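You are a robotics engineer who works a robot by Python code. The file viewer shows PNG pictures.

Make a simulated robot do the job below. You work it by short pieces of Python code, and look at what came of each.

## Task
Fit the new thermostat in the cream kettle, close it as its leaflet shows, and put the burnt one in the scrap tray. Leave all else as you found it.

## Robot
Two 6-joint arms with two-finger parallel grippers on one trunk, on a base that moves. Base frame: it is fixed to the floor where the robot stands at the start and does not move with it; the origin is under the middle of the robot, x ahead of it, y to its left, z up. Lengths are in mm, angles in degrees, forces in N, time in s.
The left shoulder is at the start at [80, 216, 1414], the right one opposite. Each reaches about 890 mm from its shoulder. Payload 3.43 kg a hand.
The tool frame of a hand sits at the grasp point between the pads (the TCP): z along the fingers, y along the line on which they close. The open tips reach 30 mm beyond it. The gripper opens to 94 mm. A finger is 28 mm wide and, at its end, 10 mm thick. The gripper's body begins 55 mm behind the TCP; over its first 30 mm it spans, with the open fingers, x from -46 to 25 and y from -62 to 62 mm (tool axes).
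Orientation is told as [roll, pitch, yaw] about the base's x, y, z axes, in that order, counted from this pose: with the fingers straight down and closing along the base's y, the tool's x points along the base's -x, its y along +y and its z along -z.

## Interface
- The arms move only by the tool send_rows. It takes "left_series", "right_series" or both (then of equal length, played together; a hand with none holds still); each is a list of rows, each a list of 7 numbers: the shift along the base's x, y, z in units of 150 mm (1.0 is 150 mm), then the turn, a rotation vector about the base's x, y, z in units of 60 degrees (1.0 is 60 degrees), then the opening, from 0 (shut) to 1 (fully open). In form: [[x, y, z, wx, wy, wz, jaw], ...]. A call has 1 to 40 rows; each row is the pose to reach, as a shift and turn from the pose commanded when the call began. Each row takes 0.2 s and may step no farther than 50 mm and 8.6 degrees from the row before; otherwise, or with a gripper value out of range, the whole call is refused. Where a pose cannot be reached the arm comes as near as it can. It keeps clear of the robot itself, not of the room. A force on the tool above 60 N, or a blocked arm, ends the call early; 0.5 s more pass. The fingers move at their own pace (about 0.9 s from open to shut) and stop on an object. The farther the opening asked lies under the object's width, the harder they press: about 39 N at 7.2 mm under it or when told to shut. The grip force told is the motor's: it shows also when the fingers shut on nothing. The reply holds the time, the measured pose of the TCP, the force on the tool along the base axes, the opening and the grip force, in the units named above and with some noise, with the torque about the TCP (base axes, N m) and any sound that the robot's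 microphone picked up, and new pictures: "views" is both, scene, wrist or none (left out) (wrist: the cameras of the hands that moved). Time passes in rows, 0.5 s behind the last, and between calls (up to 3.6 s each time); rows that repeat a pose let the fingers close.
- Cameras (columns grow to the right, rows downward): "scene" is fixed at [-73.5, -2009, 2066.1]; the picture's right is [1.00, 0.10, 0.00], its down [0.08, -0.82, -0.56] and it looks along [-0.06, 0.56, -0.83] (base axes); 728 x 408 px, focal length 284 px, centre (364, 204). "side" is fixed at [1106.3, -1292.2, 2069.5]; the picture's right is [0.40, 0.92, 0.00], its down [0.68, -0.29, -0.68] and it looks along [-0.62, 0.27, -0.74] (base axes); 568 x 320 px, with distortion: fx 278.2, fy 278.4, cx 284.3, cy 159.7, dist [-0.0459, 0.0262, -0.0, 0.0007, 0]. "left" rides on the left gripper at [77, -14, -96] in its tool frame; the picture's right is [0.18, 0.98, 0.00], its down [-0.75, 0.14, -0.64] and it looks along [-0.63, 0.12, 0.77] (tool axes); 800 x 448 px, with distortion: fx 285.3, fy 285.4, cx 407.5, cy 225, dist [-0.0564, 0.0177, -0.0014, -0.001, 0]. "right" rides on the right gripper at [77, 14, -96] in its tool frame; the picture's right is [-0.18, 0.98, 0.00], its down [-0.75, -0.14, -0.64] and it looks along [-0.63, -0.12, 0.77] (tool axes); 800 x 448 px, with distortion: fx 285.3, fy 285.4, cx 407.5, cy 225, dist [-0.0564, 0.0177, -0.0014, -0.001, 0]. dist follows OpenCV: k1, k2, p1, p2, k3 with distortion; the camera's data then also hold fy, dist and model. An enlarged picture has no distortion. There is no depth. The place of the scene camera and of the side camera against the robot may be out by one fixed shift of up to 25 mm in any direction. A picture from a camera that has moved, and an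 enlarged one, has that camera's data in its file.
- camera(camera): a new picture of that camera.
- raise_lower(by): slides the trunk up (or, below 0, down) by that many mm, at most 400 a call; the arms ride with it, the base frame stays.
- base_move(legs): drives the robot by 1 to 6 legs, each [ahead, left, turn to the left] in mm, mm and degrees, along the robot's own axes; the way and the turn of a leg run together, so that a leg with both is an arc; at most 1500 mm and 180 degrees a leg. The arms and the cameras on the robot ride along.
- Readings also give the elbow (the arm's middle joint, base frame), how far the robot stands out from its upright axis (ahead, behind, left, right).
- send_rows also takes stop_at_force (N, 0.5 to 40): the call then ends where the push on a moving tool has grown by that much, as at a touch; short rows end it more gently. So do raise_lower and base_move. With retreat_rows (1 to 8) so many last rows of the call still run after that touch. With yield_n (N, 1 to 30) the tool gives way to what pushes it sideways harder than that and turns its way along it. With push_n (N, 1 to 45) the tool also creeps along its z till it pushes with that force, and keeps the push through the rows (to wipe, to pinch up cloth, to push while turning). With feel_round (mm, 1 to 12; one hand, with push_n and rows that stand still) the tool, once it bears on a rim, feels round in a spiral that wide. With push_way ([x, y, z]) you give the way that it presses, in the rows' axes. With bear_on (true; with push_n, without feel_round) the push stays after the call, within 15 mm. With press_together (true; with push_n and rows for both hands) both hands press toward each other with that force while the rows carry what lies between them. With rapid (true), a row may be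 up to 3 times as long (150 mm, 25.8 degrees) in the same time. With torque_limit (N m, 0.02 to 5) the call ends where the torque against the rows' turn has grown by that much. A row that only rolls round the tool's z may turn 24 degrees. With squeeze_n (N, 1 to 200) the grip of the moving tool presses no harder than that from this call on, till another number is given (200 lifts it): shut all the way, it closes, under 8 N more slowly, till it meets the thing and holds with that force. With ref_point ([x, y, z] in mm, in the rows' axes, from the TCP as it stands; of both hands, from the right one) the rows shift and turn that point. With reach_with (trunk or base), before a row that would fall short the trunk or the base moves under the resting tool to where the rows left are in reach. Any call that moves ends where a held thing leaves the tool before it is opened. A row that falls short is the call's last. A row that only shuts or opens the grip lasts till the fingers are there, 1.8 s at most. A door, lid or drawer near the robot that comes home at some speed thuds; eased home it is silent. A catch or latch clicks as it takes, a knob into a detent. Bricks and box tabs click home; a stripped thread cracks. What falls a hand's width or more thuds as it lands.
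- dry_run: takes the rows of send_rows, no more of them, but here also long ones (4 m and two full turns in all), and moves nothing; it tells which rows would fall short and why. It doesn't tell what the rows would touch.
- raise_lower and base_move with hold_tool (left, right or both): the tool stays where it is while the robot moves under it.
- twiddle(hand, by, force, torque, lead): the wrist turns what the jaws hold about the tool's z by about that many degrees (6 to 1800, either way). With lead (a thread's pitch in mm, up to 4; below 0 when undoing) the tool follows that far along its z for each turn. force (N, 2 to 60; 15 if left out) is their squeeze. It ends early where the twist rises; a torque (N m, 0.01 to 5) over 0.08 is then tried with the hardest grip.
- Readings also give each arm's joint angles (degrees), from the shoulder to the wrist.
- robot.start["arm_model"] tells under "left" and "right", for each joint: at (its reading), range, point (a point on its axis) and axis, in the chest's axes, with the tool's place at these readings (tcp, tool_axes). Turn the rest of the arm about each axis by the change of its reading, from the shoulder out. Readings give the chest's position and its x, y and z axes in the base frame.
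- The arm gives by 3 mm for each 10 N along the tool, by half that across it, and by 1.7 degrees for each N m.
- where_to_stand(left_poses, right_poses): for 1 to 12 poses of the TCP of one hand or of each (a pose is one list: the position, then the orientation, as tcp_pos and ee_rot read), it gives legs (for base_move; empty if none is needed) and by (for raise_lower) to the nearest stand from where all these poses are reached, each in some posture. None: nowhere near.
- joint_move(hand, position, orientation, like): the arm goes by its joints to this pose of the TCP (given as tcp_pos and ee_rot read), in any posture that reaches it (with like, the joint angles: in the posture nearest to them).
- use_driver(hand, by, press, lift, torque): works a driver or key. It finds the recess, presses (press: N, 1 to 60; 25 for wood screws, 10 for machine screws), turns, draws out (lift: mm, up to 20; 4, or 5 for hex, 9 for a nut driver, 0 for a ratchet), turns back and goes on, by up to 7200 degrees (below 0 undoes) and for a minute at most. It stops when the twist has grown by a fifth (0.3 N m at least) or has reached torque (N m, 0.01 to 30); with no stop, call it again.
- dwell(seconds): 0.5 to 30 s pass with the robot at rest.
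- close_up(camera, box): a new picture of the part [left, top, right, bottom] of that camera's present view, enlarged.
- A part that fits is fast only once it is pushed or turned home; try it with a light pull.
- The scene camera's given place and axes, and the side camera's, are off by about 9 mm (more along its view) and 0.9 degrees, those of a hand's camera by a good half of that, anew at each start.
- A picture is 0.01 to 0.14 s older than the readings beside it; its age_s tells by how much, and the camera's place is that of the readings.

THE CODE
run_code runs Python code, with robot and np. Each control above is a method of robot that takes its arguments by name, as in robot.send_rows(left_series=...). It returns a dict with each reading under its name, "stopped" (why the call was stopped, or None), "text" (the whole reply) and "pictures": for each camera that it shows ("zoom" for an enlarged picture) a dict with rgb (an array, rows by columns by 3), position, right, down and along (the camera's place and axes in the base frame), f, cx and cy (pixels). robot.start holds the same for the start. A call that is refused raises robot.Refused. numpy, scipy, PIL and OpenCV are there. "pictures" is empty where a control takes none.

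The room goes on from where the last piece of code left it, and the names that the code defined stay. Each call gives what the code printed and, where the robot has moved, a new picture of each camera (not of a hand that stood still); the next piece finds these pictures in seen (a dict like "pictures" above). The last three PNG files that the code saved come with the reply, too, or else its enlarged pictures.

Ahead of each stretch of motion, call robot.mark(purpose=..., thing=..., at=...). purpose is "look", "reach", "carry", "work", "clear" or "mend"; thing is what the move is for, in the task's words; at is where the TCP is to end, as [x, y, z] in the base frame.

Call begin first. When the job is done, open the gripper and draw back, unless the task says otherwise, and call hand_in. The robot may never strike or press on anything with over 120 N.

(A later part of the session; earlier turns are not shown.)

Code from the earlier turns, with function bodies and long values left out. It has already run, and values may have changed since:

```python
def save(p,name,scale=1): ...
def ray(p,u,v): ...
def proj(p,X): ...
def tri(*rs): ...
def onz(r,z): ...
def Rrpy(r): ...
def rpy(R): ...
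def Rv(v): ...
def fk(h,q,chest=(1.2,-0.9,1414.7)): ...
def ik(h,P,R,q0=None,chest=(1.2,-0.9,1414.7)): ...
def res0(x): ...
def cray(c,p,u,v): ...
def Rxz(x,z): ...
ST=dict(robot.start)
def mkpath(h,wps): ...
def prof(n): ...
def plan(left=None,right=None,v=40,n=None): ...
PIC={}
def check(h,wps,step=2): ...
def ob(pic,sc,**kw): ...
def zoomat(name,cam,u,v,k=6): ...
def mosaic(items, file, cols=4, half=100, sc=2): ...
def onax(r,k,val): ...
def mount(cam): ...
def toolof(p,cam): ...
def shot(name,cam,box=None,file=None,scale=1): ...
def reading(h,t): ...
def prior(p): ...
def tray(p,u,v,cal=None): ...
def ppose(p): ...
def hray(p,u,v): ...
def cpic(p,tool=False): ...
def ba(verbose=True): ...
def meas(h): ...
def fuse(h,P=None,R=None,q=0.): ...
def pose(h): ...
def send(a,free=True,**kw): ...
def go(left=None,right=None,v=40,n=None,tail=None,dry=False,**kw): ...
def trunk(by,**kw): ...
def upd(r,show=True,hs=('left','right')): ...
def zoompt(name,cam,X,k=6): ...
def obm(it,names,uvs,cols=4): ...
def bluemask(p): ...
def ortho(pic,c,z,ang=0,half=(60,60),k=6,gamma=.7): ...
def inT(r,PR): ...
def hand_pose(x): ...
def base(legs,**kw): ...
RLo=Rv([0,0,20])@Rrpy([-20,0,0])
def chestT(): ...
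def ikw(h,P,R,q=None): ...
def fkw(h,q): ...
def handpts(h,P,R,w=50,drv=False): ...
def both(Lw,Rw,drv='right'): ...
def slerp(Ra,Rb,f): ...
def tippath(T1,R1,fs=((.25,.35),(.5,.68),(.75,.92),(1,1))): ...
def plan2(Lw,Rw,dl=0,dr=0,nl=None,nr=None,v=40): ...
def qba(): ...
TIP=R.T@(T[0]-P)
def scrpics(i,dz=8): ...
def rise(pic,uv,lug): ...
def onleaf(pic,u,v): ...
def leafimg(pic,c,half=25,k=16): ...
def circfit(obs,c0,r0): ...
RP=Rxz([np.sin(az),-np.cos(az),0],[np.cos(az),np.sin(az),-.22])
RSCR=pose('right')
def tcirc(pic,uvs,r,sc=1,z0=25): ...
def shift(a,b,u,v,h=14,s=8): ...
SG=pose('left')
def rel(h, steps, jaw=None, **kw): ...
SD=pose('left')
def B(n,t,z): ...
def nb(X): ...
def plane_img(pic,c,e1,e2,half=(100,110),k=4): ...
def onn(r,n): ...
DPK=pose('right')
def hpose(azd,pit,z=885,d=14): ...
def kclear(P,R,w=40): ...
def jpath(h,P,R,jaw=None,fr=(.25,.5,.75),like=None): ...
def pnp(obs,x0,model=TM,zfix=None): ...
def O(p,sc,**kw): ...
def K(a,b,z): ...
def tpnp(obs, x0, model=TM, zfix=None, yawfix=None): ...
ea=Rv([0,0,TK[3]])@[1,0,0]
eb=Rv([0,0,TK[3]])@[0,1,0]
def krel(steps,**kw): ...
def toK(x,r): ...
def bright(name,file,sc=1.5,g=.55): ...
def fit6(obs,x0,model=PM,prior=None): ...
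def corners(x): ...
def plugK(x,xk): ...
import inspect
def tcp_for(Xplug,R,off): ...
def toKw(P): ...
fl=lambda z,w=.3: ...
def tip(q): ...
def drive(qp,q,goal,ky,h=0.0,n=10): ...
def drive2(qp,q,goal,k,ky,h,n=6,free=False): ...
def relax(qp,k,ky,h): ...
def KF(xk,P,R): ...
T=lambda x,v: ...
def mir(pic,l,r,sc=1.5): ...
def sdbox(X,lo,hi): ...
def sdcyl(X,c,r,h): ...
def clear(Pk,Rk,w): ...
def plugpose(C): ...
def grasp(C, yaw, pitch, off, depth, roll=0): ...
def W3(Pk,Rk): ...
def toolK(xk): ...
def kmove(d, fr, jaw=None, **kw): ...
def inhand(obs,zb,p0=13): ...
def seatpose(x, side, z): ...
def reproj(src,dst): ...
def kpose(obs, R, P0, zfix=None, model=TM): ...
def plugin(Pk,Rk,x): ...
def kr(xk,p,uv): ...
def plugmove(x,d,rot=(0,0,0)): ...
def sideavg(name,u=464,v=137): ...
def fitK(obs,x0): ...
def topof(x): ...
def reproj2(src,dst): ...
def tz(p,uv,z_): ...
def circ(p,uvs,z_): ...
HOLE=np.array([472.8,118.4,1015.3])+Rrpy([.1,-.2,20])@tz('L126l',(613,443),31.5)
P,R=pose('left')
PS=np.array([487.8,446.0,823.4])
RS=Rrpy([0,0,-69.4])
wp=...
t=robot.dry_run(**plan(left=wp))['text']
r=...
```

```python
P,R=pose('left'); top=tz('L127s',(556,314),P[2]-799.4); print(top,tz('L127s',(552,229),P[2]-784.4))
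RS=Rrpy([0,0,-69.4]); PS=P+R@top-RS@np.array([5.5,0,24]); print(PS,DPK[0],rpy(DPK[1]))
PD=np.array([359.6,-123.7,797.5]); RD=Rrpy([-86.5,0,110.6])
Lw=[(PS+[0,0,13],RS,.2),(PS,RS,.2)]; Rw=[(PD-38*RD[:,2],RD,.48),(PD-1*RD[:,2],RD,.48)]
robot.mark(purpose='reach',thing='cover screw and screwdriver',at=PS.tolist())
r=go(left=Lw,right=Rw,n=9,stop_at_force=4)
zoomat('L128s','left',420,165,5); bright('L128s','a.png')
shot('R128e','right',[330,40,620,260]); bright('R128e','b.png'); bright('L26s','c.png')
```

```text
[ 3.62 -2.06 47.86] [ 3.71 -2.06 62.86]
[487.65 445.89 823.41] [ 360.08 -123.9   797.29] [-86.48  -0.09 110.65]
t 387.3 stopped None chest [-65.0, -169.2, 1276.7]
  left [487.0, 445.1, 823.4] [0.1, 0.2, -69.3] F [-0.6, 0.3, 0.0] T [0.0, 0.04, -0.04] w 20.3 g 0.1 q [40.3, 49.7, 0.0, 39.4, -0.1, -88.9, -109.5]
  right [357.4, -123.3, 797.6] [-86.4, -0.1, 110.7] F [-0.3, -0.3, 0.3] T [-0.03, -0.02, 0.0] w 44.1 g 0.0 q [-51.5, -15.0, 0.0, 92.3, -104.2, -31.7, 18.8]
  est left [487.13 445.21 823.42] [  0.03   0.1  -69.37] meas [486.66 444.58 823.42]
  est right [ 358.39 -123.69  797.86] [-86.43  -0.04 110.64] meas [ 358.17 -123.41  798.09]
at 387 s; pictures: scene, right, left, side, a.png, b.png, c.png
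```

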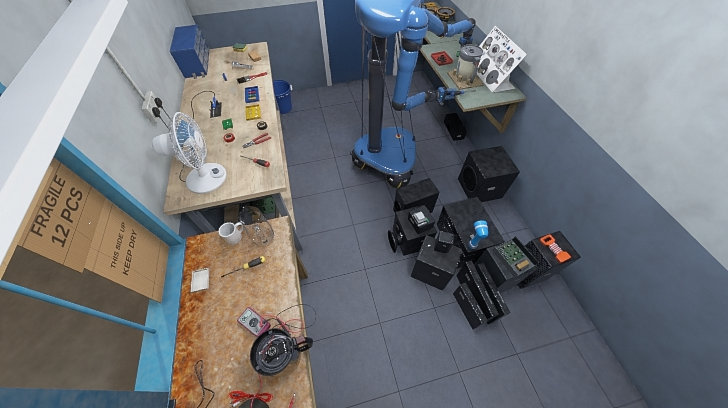

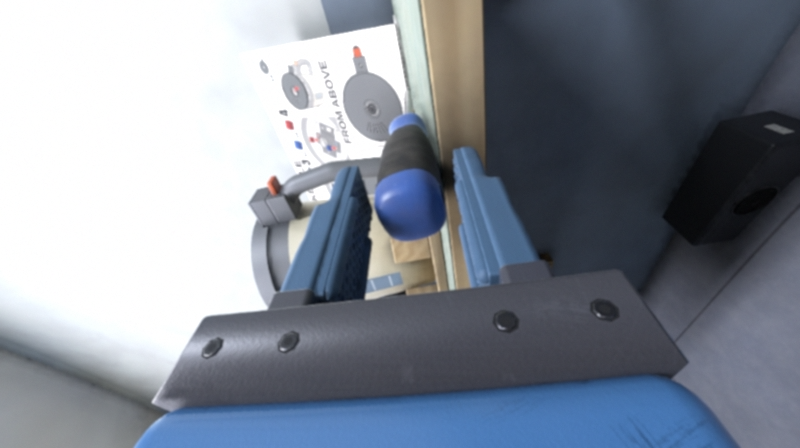

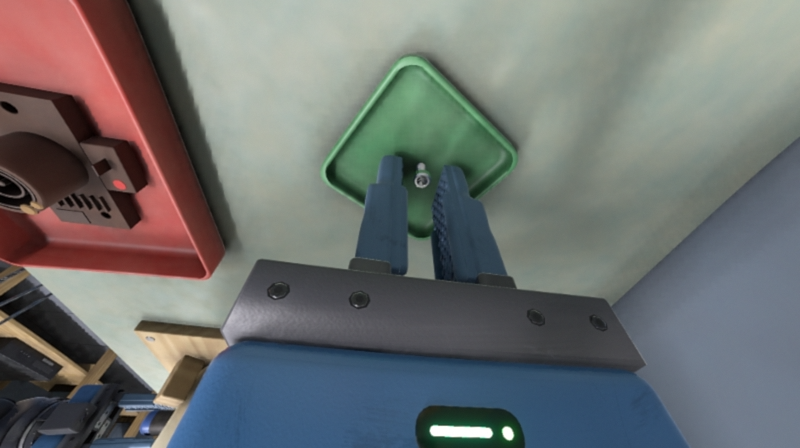

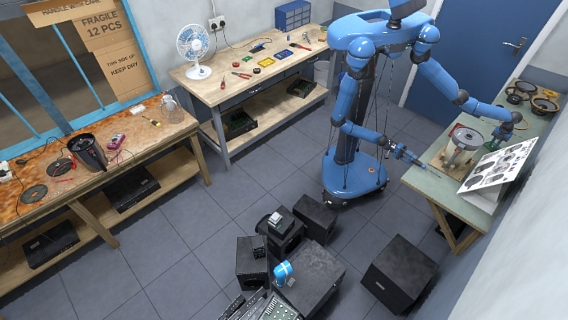

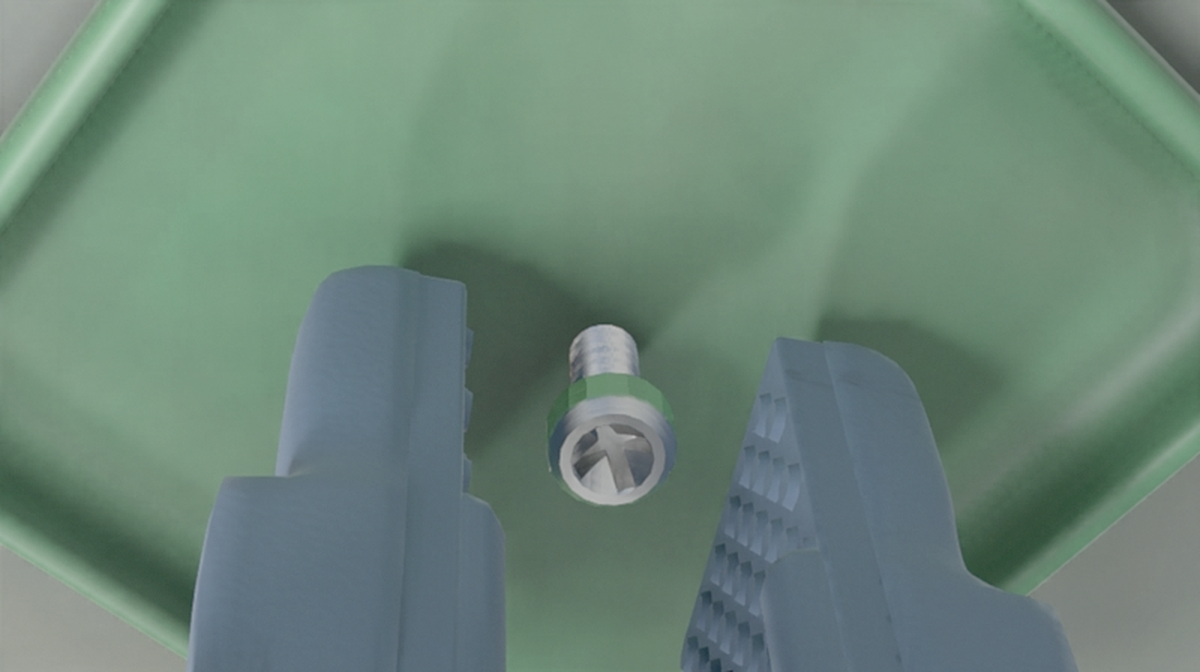

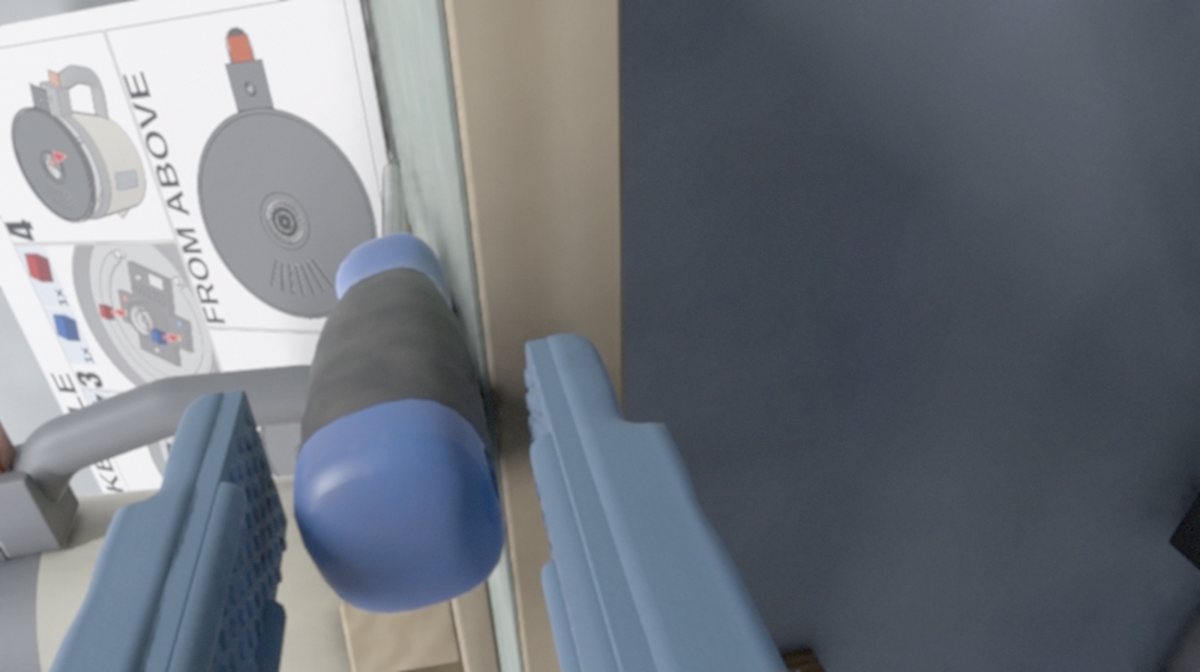

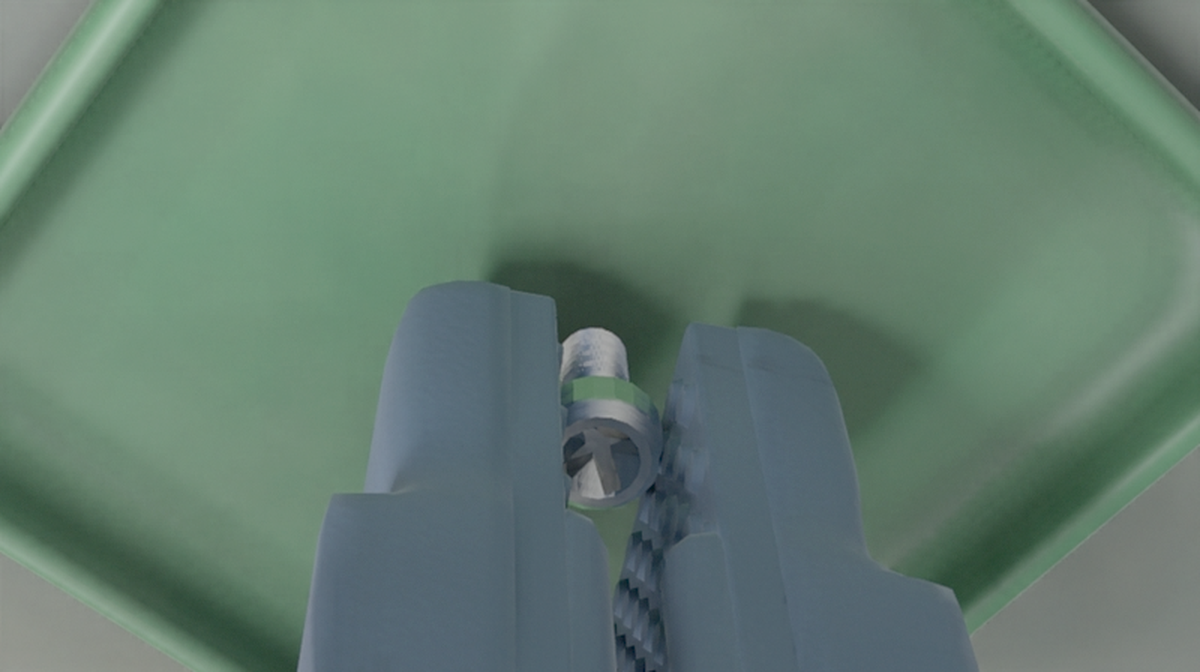

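```python
d=pose('left')[1]@np.array([.2,.65,0])
r=rel('left',[(*d,.17),(*d,0)],squeeze_n=20)
r=rel('left',[(0,0,0,0)]) if r['left_width']>10 else r
zoomat('L129s','left',420,165,5); bright('L129s','a.png')
d=1.0*RD[:,2]
r=rel('right',[(*d,.44),(*d,0)],squeeze_n=200)
shot('R129e','right',[330,40,620,260]); bright('R129e','b.png'); bright('R29e','c.png')
```

```text
t 388.9 stopped None chest [-65.0, -169.2, 1276.7]
  left [486.9, 445.8, 825.0] [0.0, 0.2, -69.3] F [0.3, -0.6, 0.4] T [-0.03, 0.0, 0.03] w 7.7 g 26.3 q [40.4, 50.2, 0.0, 38.5, -0.1, -88.7, -109.6]
  est left [487.53 445.7  823.73] [  0.02   0.15 -69.36] meas [487.28 445.84 824.27]
t 390.1 stopped None chest [-65.1, -169.2, 1276.7]
  right [357.6, -123.1, 797.7] [-86.5, -0.1, 110.7] F [-0.1, 0.0, 0.7] T [-0.02, -0.04, -0.02] w 28.9 g 40.1 q [-51.5, -15.0, 0.0, 92.2, -104.2, -31.7, 18.8]
  est right [ 358.94 -123.29  797.95] [-86.44  -0.05 110.66] meas [ 358.32 -123.21  798.2 ]
at 390 s; pictures: scene, right, left, side, a.png, b.png, c.png
```

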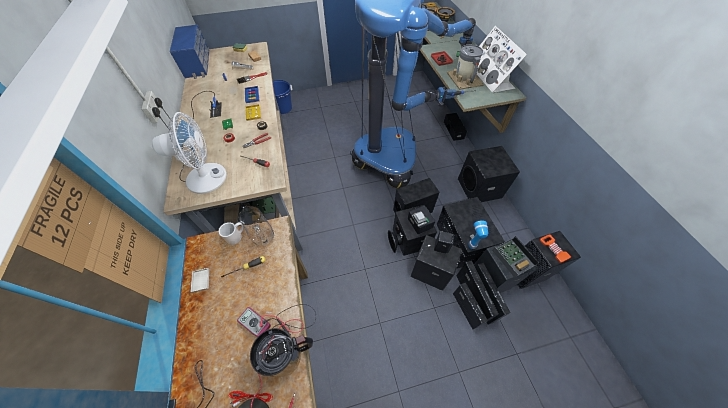

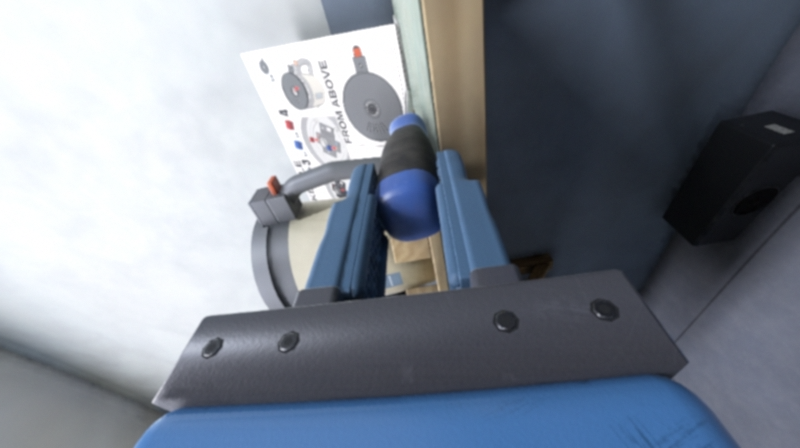

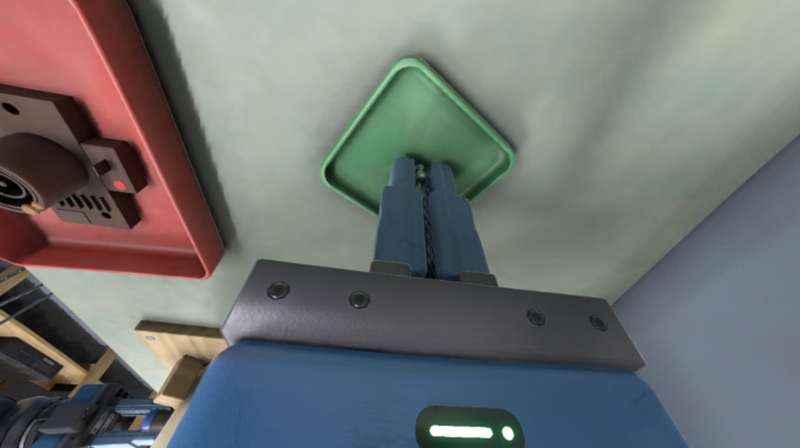

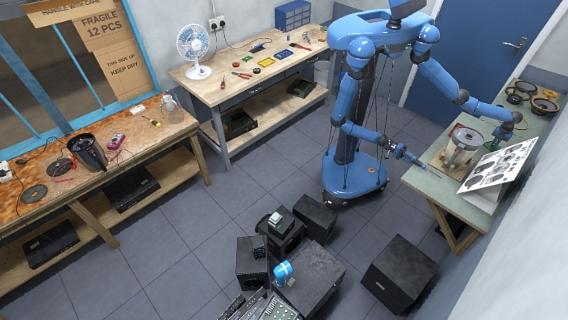

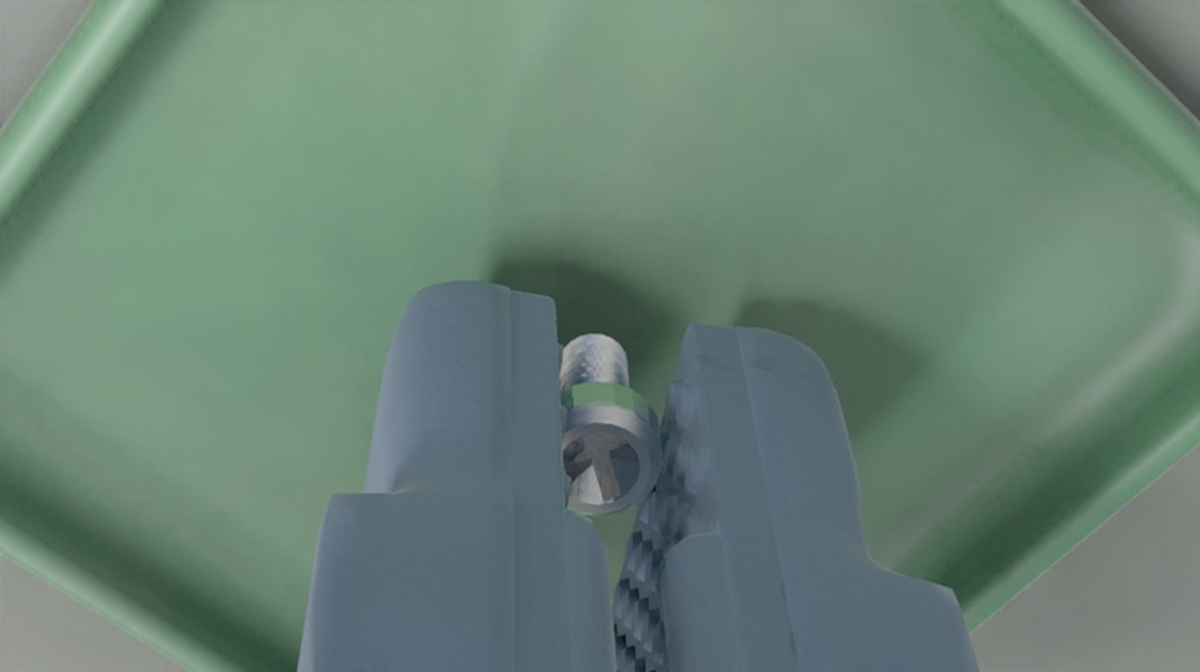

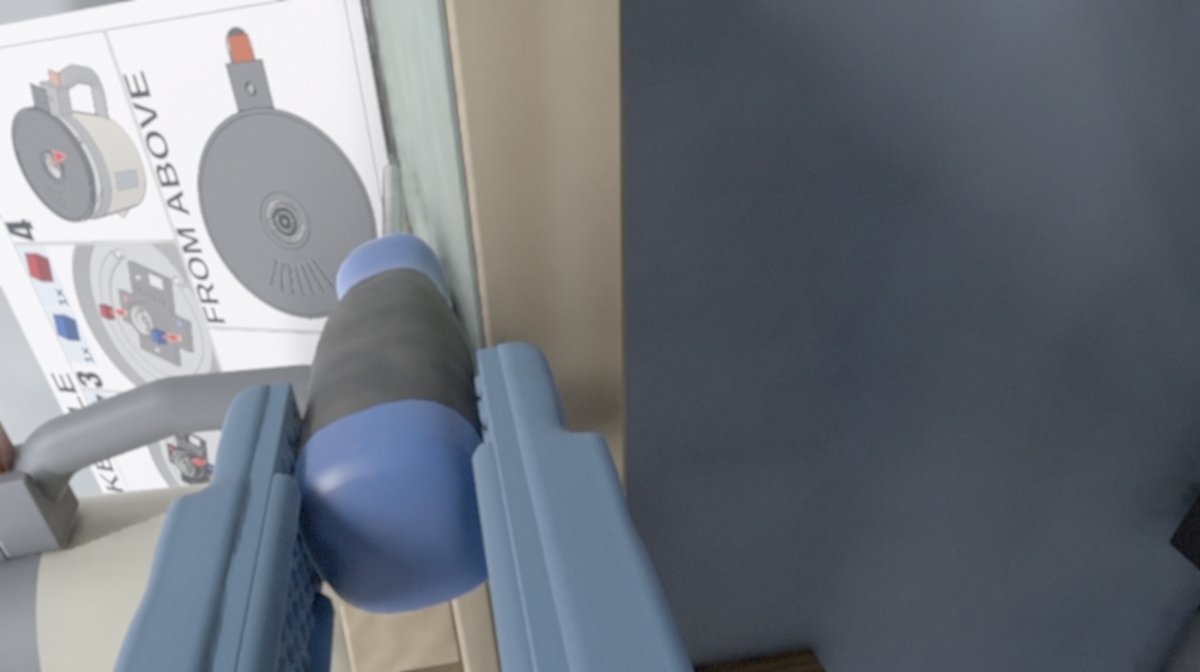

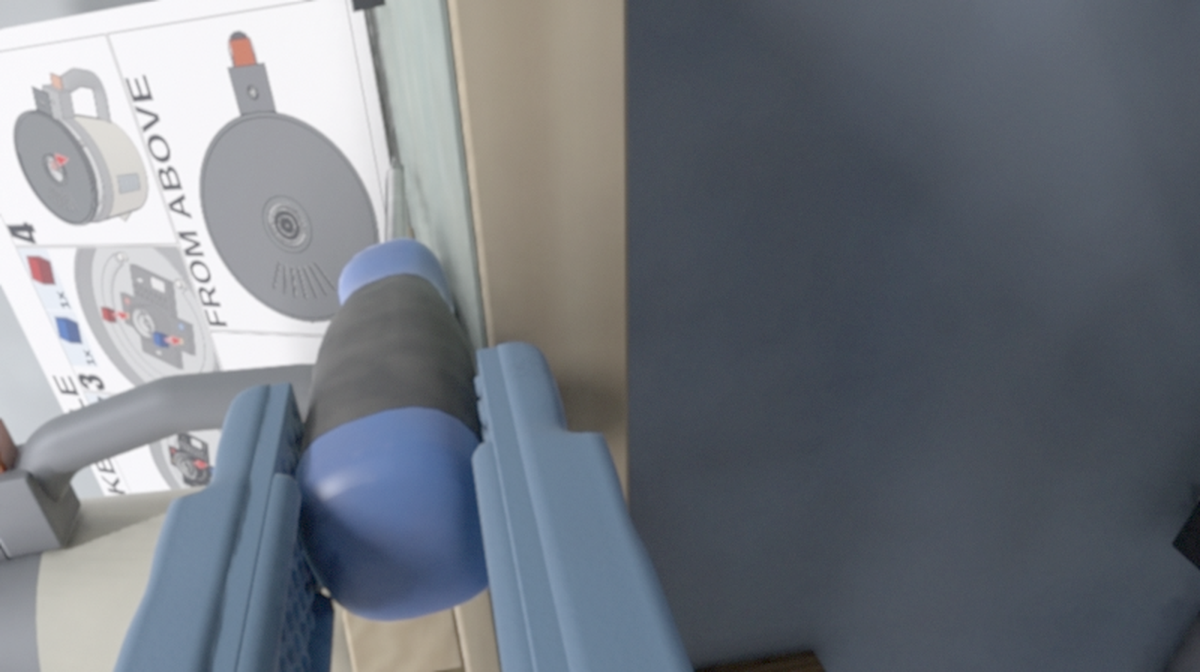

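```python
robot.mark(purpose='carry',thing='cover screw',at=[508.5,26,1019])
r=trunk(14)
shot('R130e','right',[330,40,620,260]); bright('R130e','b.png'); zoomat('L130s','left',420,165,5)
s1=shift('R129e','R130e',262,172,h=10); s2=shift('L129s','L130s',402,312,h=14); print(s1,s2)
if abs(s1[0])<3 and abs(s1[1])<3 and abs(s2[0])<2 and abs(s2[1])<2:
    r=trunk(1504-ST['chest position'][2])
    shot('R131e','right',[330,40,620,260]); bright('R131e','b.png'); zoomat('L131s','left',420,165,5); bright('L131s','a.png')
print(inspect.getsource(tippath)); print(TIP,RP,rpy(RSCR),rpy(RLo))
```

```text
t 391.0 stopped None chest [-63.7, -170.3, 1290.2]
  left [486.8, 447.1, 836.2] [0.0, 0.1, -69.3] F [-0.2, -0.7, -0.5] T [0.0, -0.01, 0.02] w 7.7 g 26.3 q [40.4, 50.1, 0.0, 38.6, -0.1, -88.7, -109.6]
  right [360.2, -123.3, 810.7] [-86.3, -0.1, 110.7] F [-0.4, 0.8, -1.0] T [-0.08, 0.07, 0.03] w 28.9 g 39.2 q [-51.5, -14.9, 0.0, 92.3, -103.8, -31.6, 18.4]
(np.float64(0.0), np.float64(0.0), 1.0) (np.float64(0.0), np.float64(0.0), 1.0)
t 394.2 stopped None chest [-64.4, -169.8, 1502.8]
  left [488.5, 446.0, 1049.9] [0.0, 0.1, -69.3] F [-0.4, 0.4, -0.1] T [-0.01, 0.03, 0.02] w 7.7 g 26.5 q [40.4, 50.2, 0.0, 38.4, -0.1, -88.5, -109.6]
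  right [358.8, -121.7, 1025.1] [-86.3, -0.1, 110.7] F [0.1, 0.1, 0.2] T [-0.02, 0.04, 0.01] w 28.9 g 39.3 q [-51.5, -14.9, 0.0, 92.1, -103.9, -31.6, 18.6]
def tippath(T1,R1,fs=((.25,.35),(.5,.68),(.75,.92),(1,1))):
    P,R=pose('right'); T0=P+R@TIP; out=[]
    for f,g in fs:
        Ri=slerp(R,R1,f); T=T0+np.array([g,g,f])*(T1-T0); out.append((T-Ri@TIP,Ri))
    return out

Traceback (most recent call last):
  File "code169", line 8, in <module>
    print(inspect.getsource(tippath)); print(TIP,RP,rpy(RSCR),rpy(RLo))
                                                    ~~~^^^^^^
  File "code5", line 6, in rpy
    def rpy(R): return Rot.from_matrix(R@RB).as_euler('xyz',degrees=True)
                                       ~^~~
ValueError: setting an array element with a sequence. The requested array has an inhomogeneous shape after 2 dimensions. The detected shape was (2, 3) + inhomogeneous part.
at 394 s; pictures: scene, right, left, side, b.png, a.png
```

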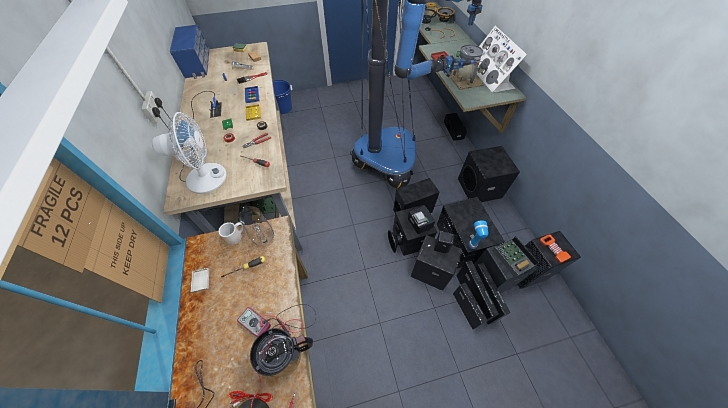

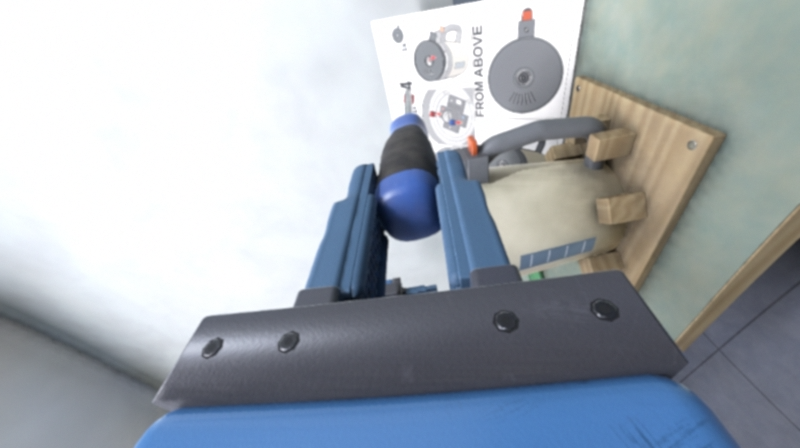

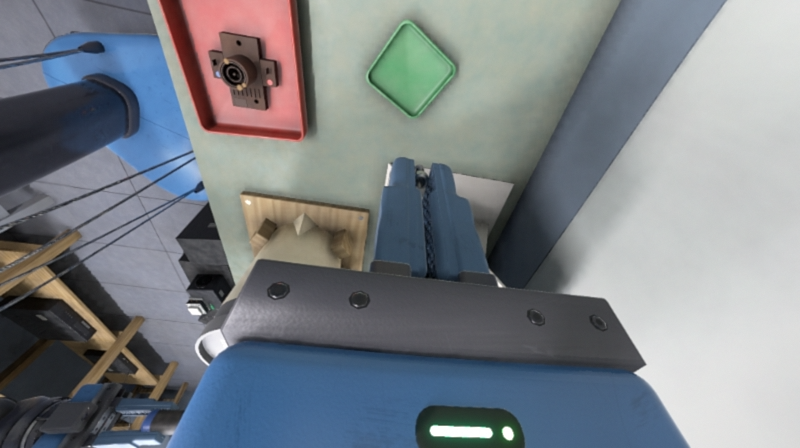

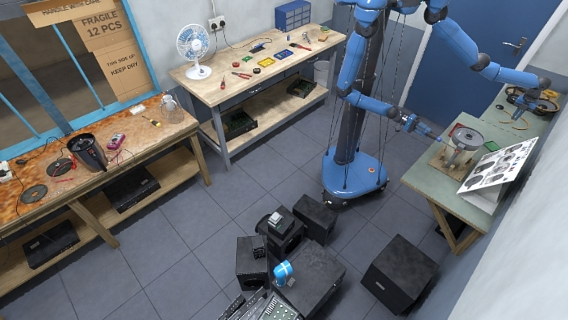

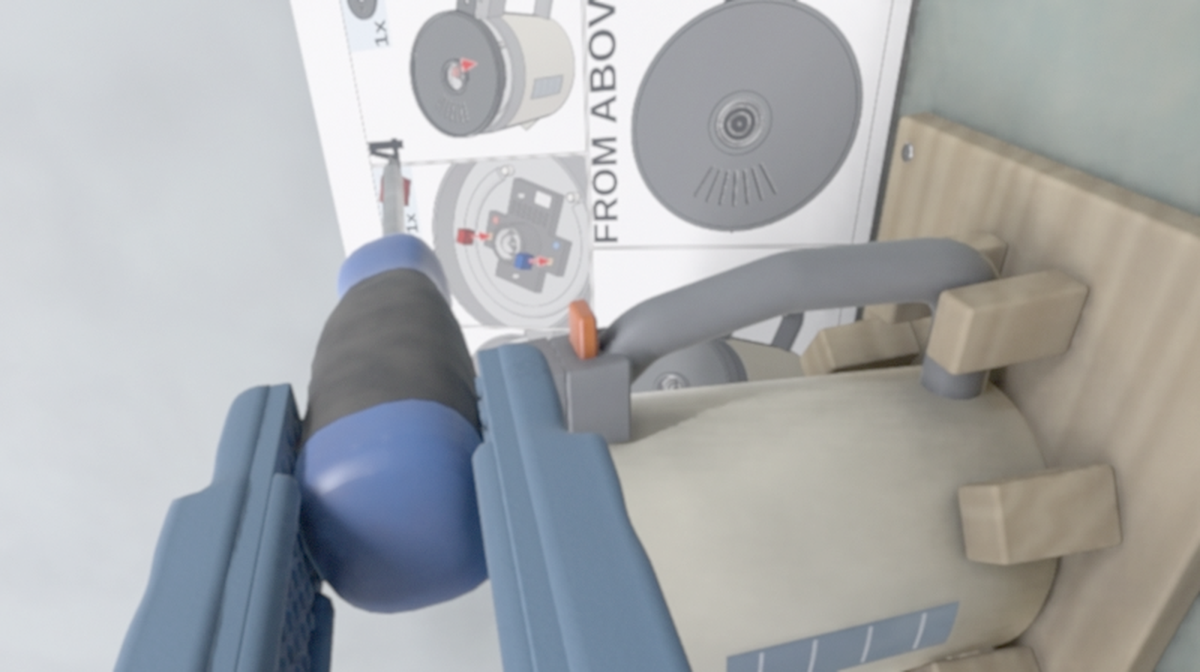

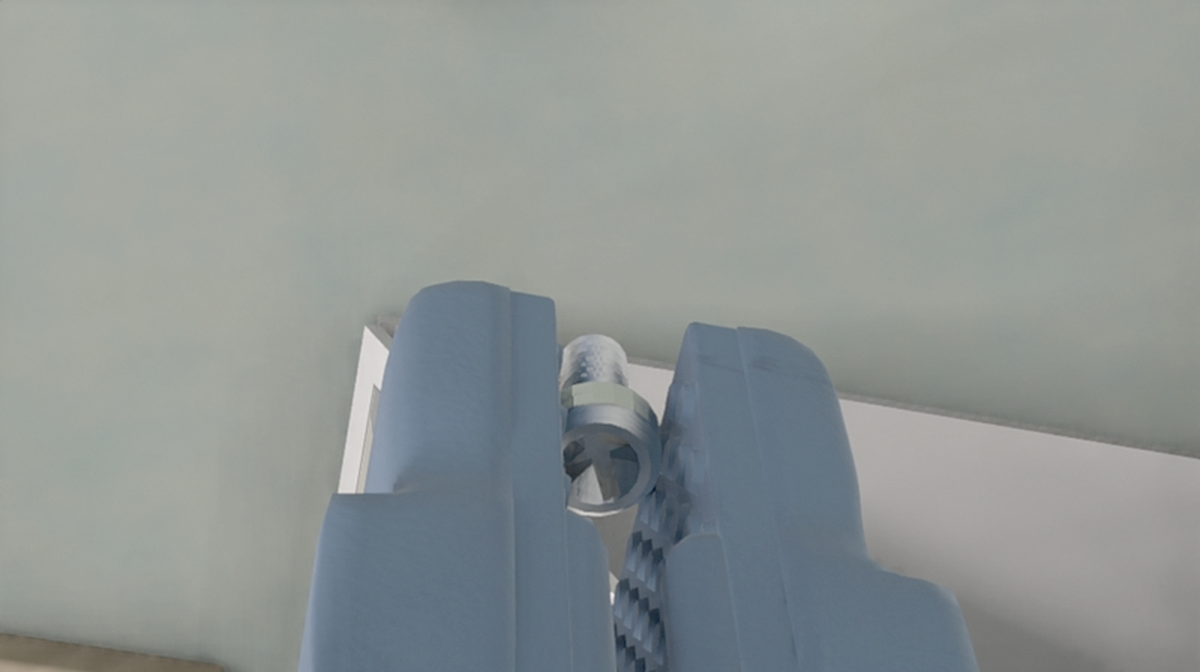

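```python
print(TIP,RSCR[0],rpy(RSCR[1]),rpy(RLo))
TIP=np.array([-1.5,.3,204.])
shot('R131','right'); ct=cpic('R131',tool=True)
RS=Rrpy([0,0,-69.4]); SOFF=np.array([5.1,0,24]); PH=np.r_[(HOLE-RS@SOFF)[:2],1028.5]
Lw=[((488,340,1058),RS,0),((495,150,1058),RS,0),((505,48,1052),RS,0),(PH+[-.3,2,10],RS,0),(PH,RS,0)]
for roll,n_,t_,z_ in [(-60,500,-265,1000),(-50,495,-270,1000),(-65,500,-265,1020)]:
    R1=Rrpy([roll,0,110.7]); T1=B(n_,t_,z_); P1=T1-R1@TIP
    Rw=[(*w,0) for w in tippath(T1,R1,((.5,.5),(1,1)))]
    print(roll,P1.round(),proj(ct,R1.T@(HOLE-P1)).round(),ikw('right',P1,R1)); both(Lw,Rw)
```

```text
[ -1.76   1.05 202.52] [ 507.03   30.28 1200.39] [ -0.21   0.54 135.53] [-20.   0.  20.]
-60 [ 397. -135. 1102.] [[444. 188.]] (array([-41.1, -10.1,   0. , 118.5, -22.3, -52.2, -65.4]), 0.0)
[(447, [546.0, -53.0, 1011.0]), (424, [547.0, -54.0, 1011.0]), (391, [548.0, -56.0, 1010.0]), (356, [549.0, -58.0, 1009.0]), (322, [551.0, -60.0, 1008.0]), (289, [552.0, -62.0, 1007.0]), (257, [553.0, -64.0, 1006.0]), (224, [554.0, -66.0, 1006.0]), (188, [555.0, -68.0, 1005.0]), (152, [556.0, -70.0, 1004.0]), (115, [557.0, -72.0, 1003.0]), (89, [558.0, -74.0, 1003.0]), (81, [559.0, -74.0, 1002.0])]
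-50 [ 413. -135. 1131.] [[441. 188.]] (array([-38. ,  -2.2,   0. , 121.6, -13.8, -71.2, -74.2]), 0.0)
[(447, [546.0, -53.0, 1011.0]), (425, [547.0, -55.0, 1011.0]), (392, [548.0, -57.0, 1010.0]), (358, [549.0, -60.0, 1010.0]), (324, [550.0, -63.0, 1009.0]), (292, [551.0, -65.0, 1008.0]), (259, [551.0, -68.0, 1007.0]), (223, [552.0, -70.0, 1006.0]), (187, [553.0, -73.0, 1005.0]), (149, [554.0, -75.0, 1004.0]), (111, [555.0, -78.0, 1003.0]), (85, [556.0, -80.0, 1003.0]), (79, [556.0, -81.0, 1003.0])]
-65 [ 389. -138. 1106.] [[458. 183.]] (array([-42.3, -13. ,   0. , 118.9, -27.5, -46. , -60.7]), 0.0)
[(447, [546.0, -53.0, 1012.0]), (424, [547.0, -54.0, 1013.0]), (389, [548.0, -56.0, 1014.0]), (354, [549.0, -58.0, 1015.0]), (320, [550.0, -60.0, 1015.0]), (285, [552.0, -62.0, 1016.0]), (252, [553.0, -64.0, 1017.0]), (219, [554.0, -66.0, 1018.0]), (187, [555.0, -68.0, 1019.0]), (150, [556.0, -70.0, 1020.0]), (112, [557.0, -72.0, 1021.0]), (87, [558.0, -74.0, 1022.0]), (79, [559.0, -74.0, 1022.0])]
at 394 s; pictures: none, as the robot has not moved
```

```python
R1=Rrpy([-68,0,110.7]); T1=B(505,-270,1068); P1=T1-R1@TIP
Rw=[(*w,0) for w in tippath(T1,R1,((.5,.5),(1,1)))]
print(P1.round(),proj(ct,R1.T@(HOLE-P1)).round(),ikw('right',P1,R1)); both(Lw,Rw); check('right',Rw,1)
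a=plan(Lw,Rw,v=32); t=robot.dry_run(**a)['text']; print(t)
```

```text
[ 391. -143. 1145.] [[494. 175.]] (array([-41.6, -12.8,   0. , 124. , -26.4, -47.7, -63.4]), 0.0)
[(446, [546.0, -53.0, 1013.0]), (423, [547.0, -54.0, 1017.0]), (387, [549.0, -57.0, 1022.0]), (351, [551.0, -59.0, 1027.0]), (315, [553.0, -61.0, 1033.0]), (279, [554.0, -63.0, 1038.0]), (243, [556.0, -66.0, 1043.0]), (208, [558.0, -68.0, 1049.0]), (172, [560.0, -70.0, 1054.0]), (136, [561.0, -73.0, 1059.0]), (99, [563.0, -75.0, 1064.0]), (73, [564.0, -76.0, 1068.0]), (64, [565.0, -77.0, 1070.0])]
0 [ 361. -125. 1035.] [-50.7 -15.7   0.   95.8 -96.7 -30.   10.7] 0.0 dk 276.0
1 [ 365. -128. 1055.] [-49.2 -16.7   0.  102.4 -80.6 -28.5  -6.1] 0.0 dk 278.0
2 [ 373. -134. 1085.] [-46.8 -16.9   0.  110.9 -56.5 -30.8 -31.4] 0.0 dk 280.0
3 [ 382. -138. 1115.] [-44.2 -15.7   0.  118.1 -38.2 -37.8 -50.7] 0.0 dk 281.0
4 [ 388. -141. 1135.] [-42.4 -13.9   0.  122.2 -29.7 -44.1 -59.8] 0.0 dk 282.0
5 [ 391. -143. 1145.] [-41.6 -12.8   0.  124.  -26.4 -47.7 -63.4] 0.0 dk 282.0
every row is in reach
at 394 s; pictures: scene, side
```

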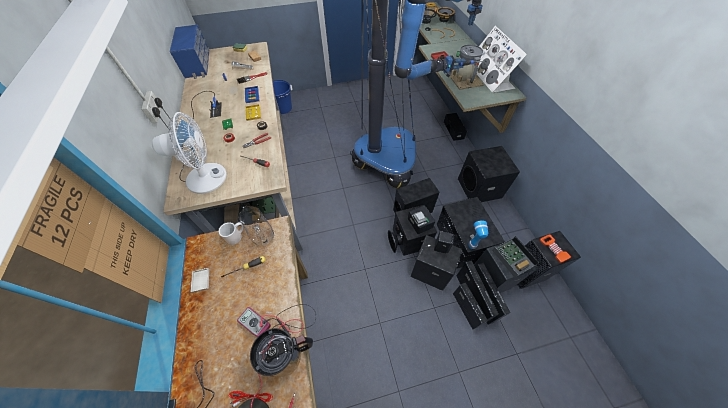

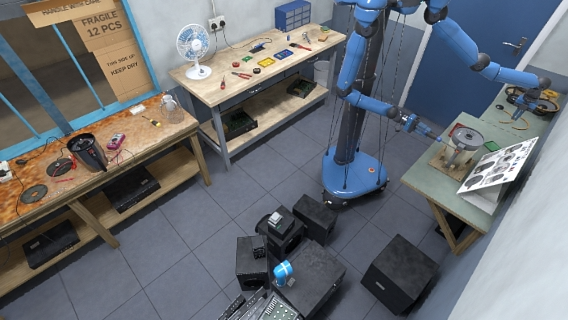

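```python
R1=Rrpy([-70,0,110.7]); T1=B(505,-275,1082)
Rw=[(*w,0) for w in tippath(T1,R1,((.5,.5),(1,1)))]
a=plan(Lw,Rw,v=32); t=robot.dry_run(**a)['text']; print(t)
if t.startswith('every'):
    r=send(a)
    zoomat('L132s','left',420,165,5); bright('L132s','a.png')
    z1=zoompt('R132s','right',HOLE+[0,0,5],6); print(z1); bright('R132s','b.png')
    sideavg('S132',463,144)
```

```text
every row is in reach
t 397.9 stopped None chest [-64.7, -169.9, 1502.9]
  left [507.5, 24.8, 1030.6] [0.0, -0.3, -69.3] F [1.1, -1.3, 0.8] T [-0.03, -0.01, 0.02] w 7.7 g 27.2 q [-2.2, 23.1, 0.0, 82.8, 0.2, -105.7, -66.9]
  right [391.7, -148.0, 1153.3] [-70.2, 0.0, 110.6] F [0.3, -0.7, -1.2] T [0.01, 0.03, -0.02] w 28.4 g 39.1 q [-40.8, -14.0, 0.0, 124.9, -27.2, -45.2, -63.0]
  est left [ 507.54   24.7  1029.94] [ -0.    -0.21 -69.32] meas [ 507.49   24.58 1030.05]
  est right [ 391.38 -149.04 1152.76] [-70.19   0.05 110.6 ] meas [ 391.6  -149.31 1153.04]
('R132s', np.float64(395.1202691887646), np.float64(227.20004250084793))
at 398 s; pictures: scene, right, left, side, a.png, b.png, c.png
```

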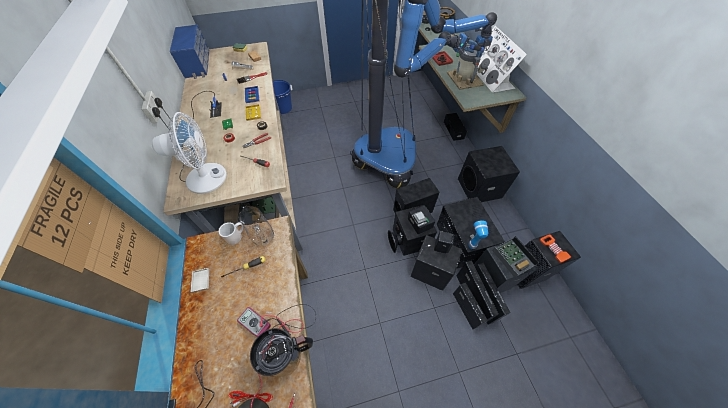

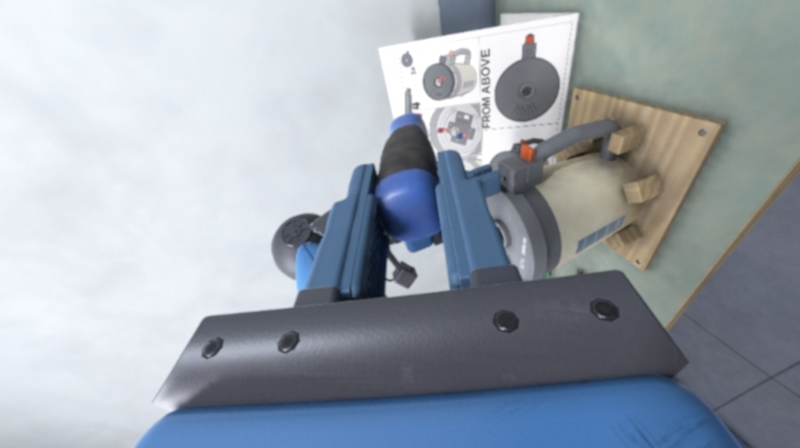

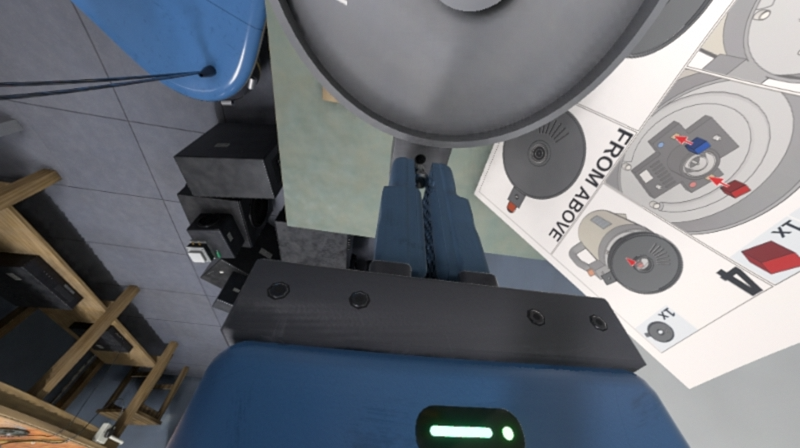

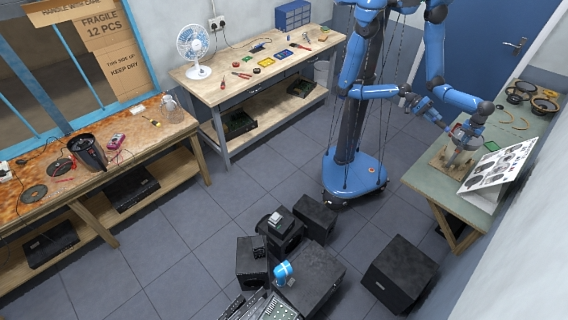

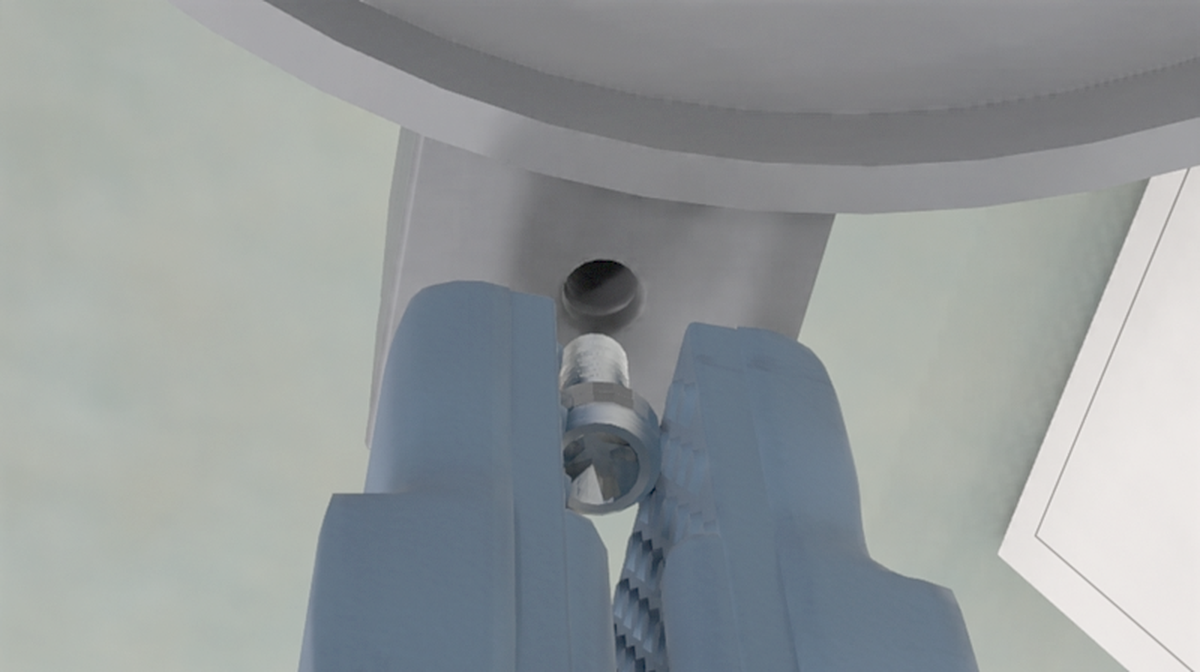

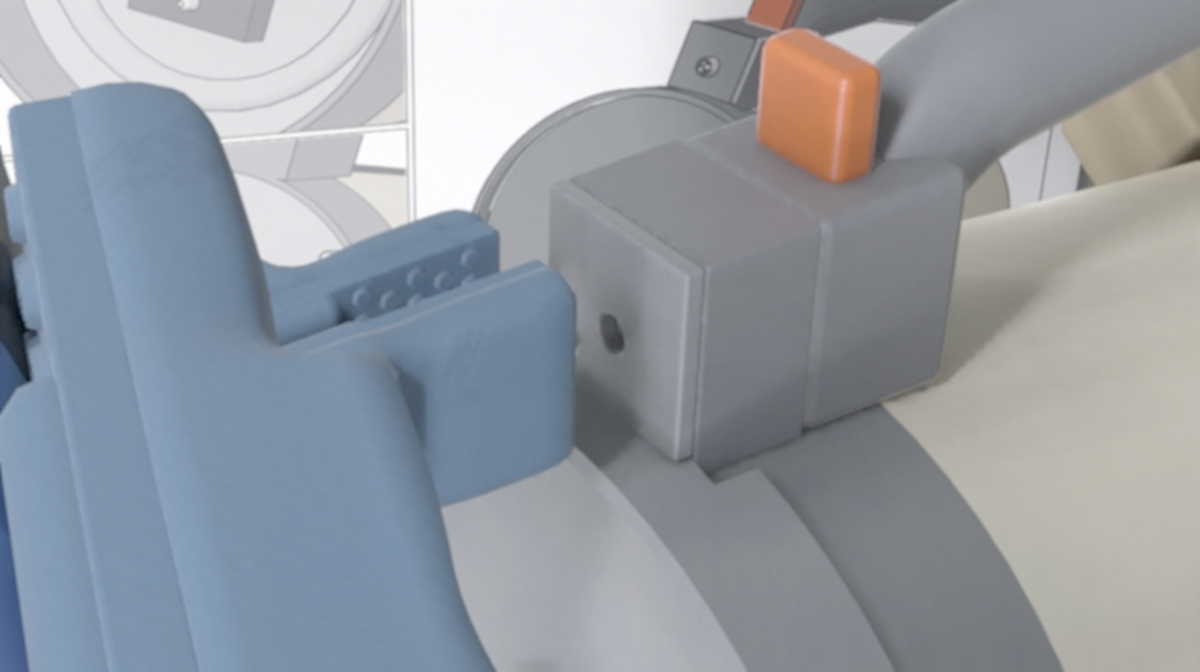

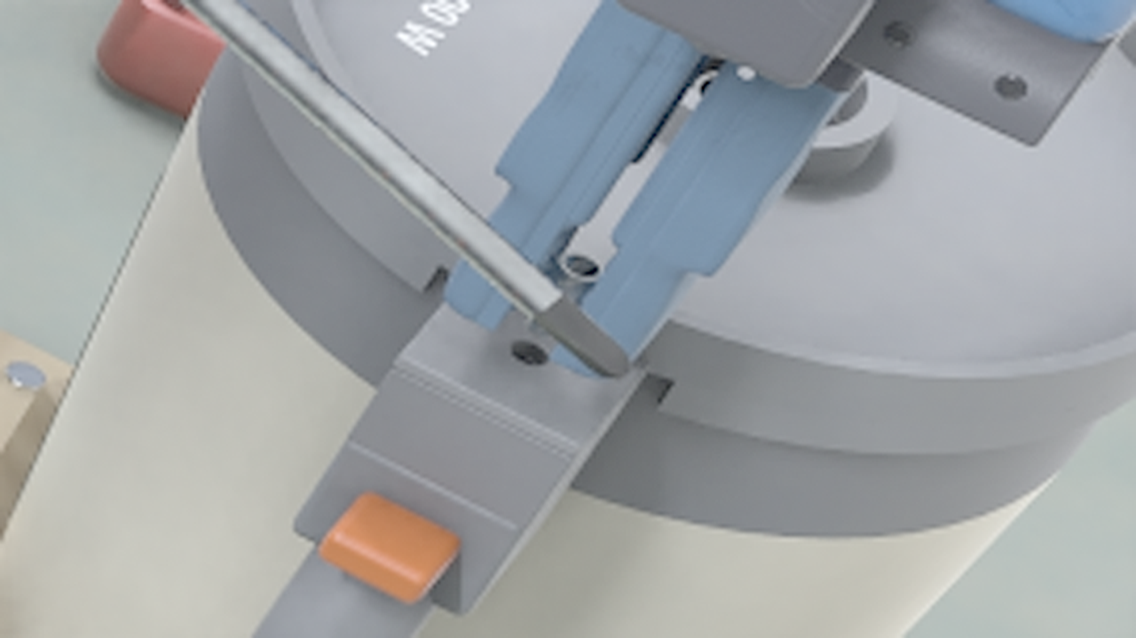

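```python
for zz_ in (45.7,46.2,46.7): print(tz('L132s',(603,295),zz_))
print('screw',tz('L132s',(603,468),24.3),tz('L132s',(594,363),39.3))
print(tri(hray('L132s',603/1.5,295/1.5),hray('R132s',612/1.5,334/1.5)))
Pr_=cpic('R132s'); print(proj(Pr_,[HOLE,HOLE+[0,0,7],HOLE+[0,0,7]+eb,HOLE+[0,0,7]+ea])*1.5)
bright('L22s','a.png'); bright('L23s','b.png')
```

```text
[ 6.96  0.89 45.7 ]
[ 6.71  0.97 46.2 ]
[ 6.47  1.04 46.7 ]
screw [ 4.47  0.54 24.3 ] [ 4.47  0.47 39.3 ]
(array([506.1,  31.4, 985.2]), [0.4, 0.4])
[[623.43 329.46]
 [580.34 345.35]
 [580.22 351.44]
 [576.22 342.42]]
at 398 s; pictures: a.png, b.png
```

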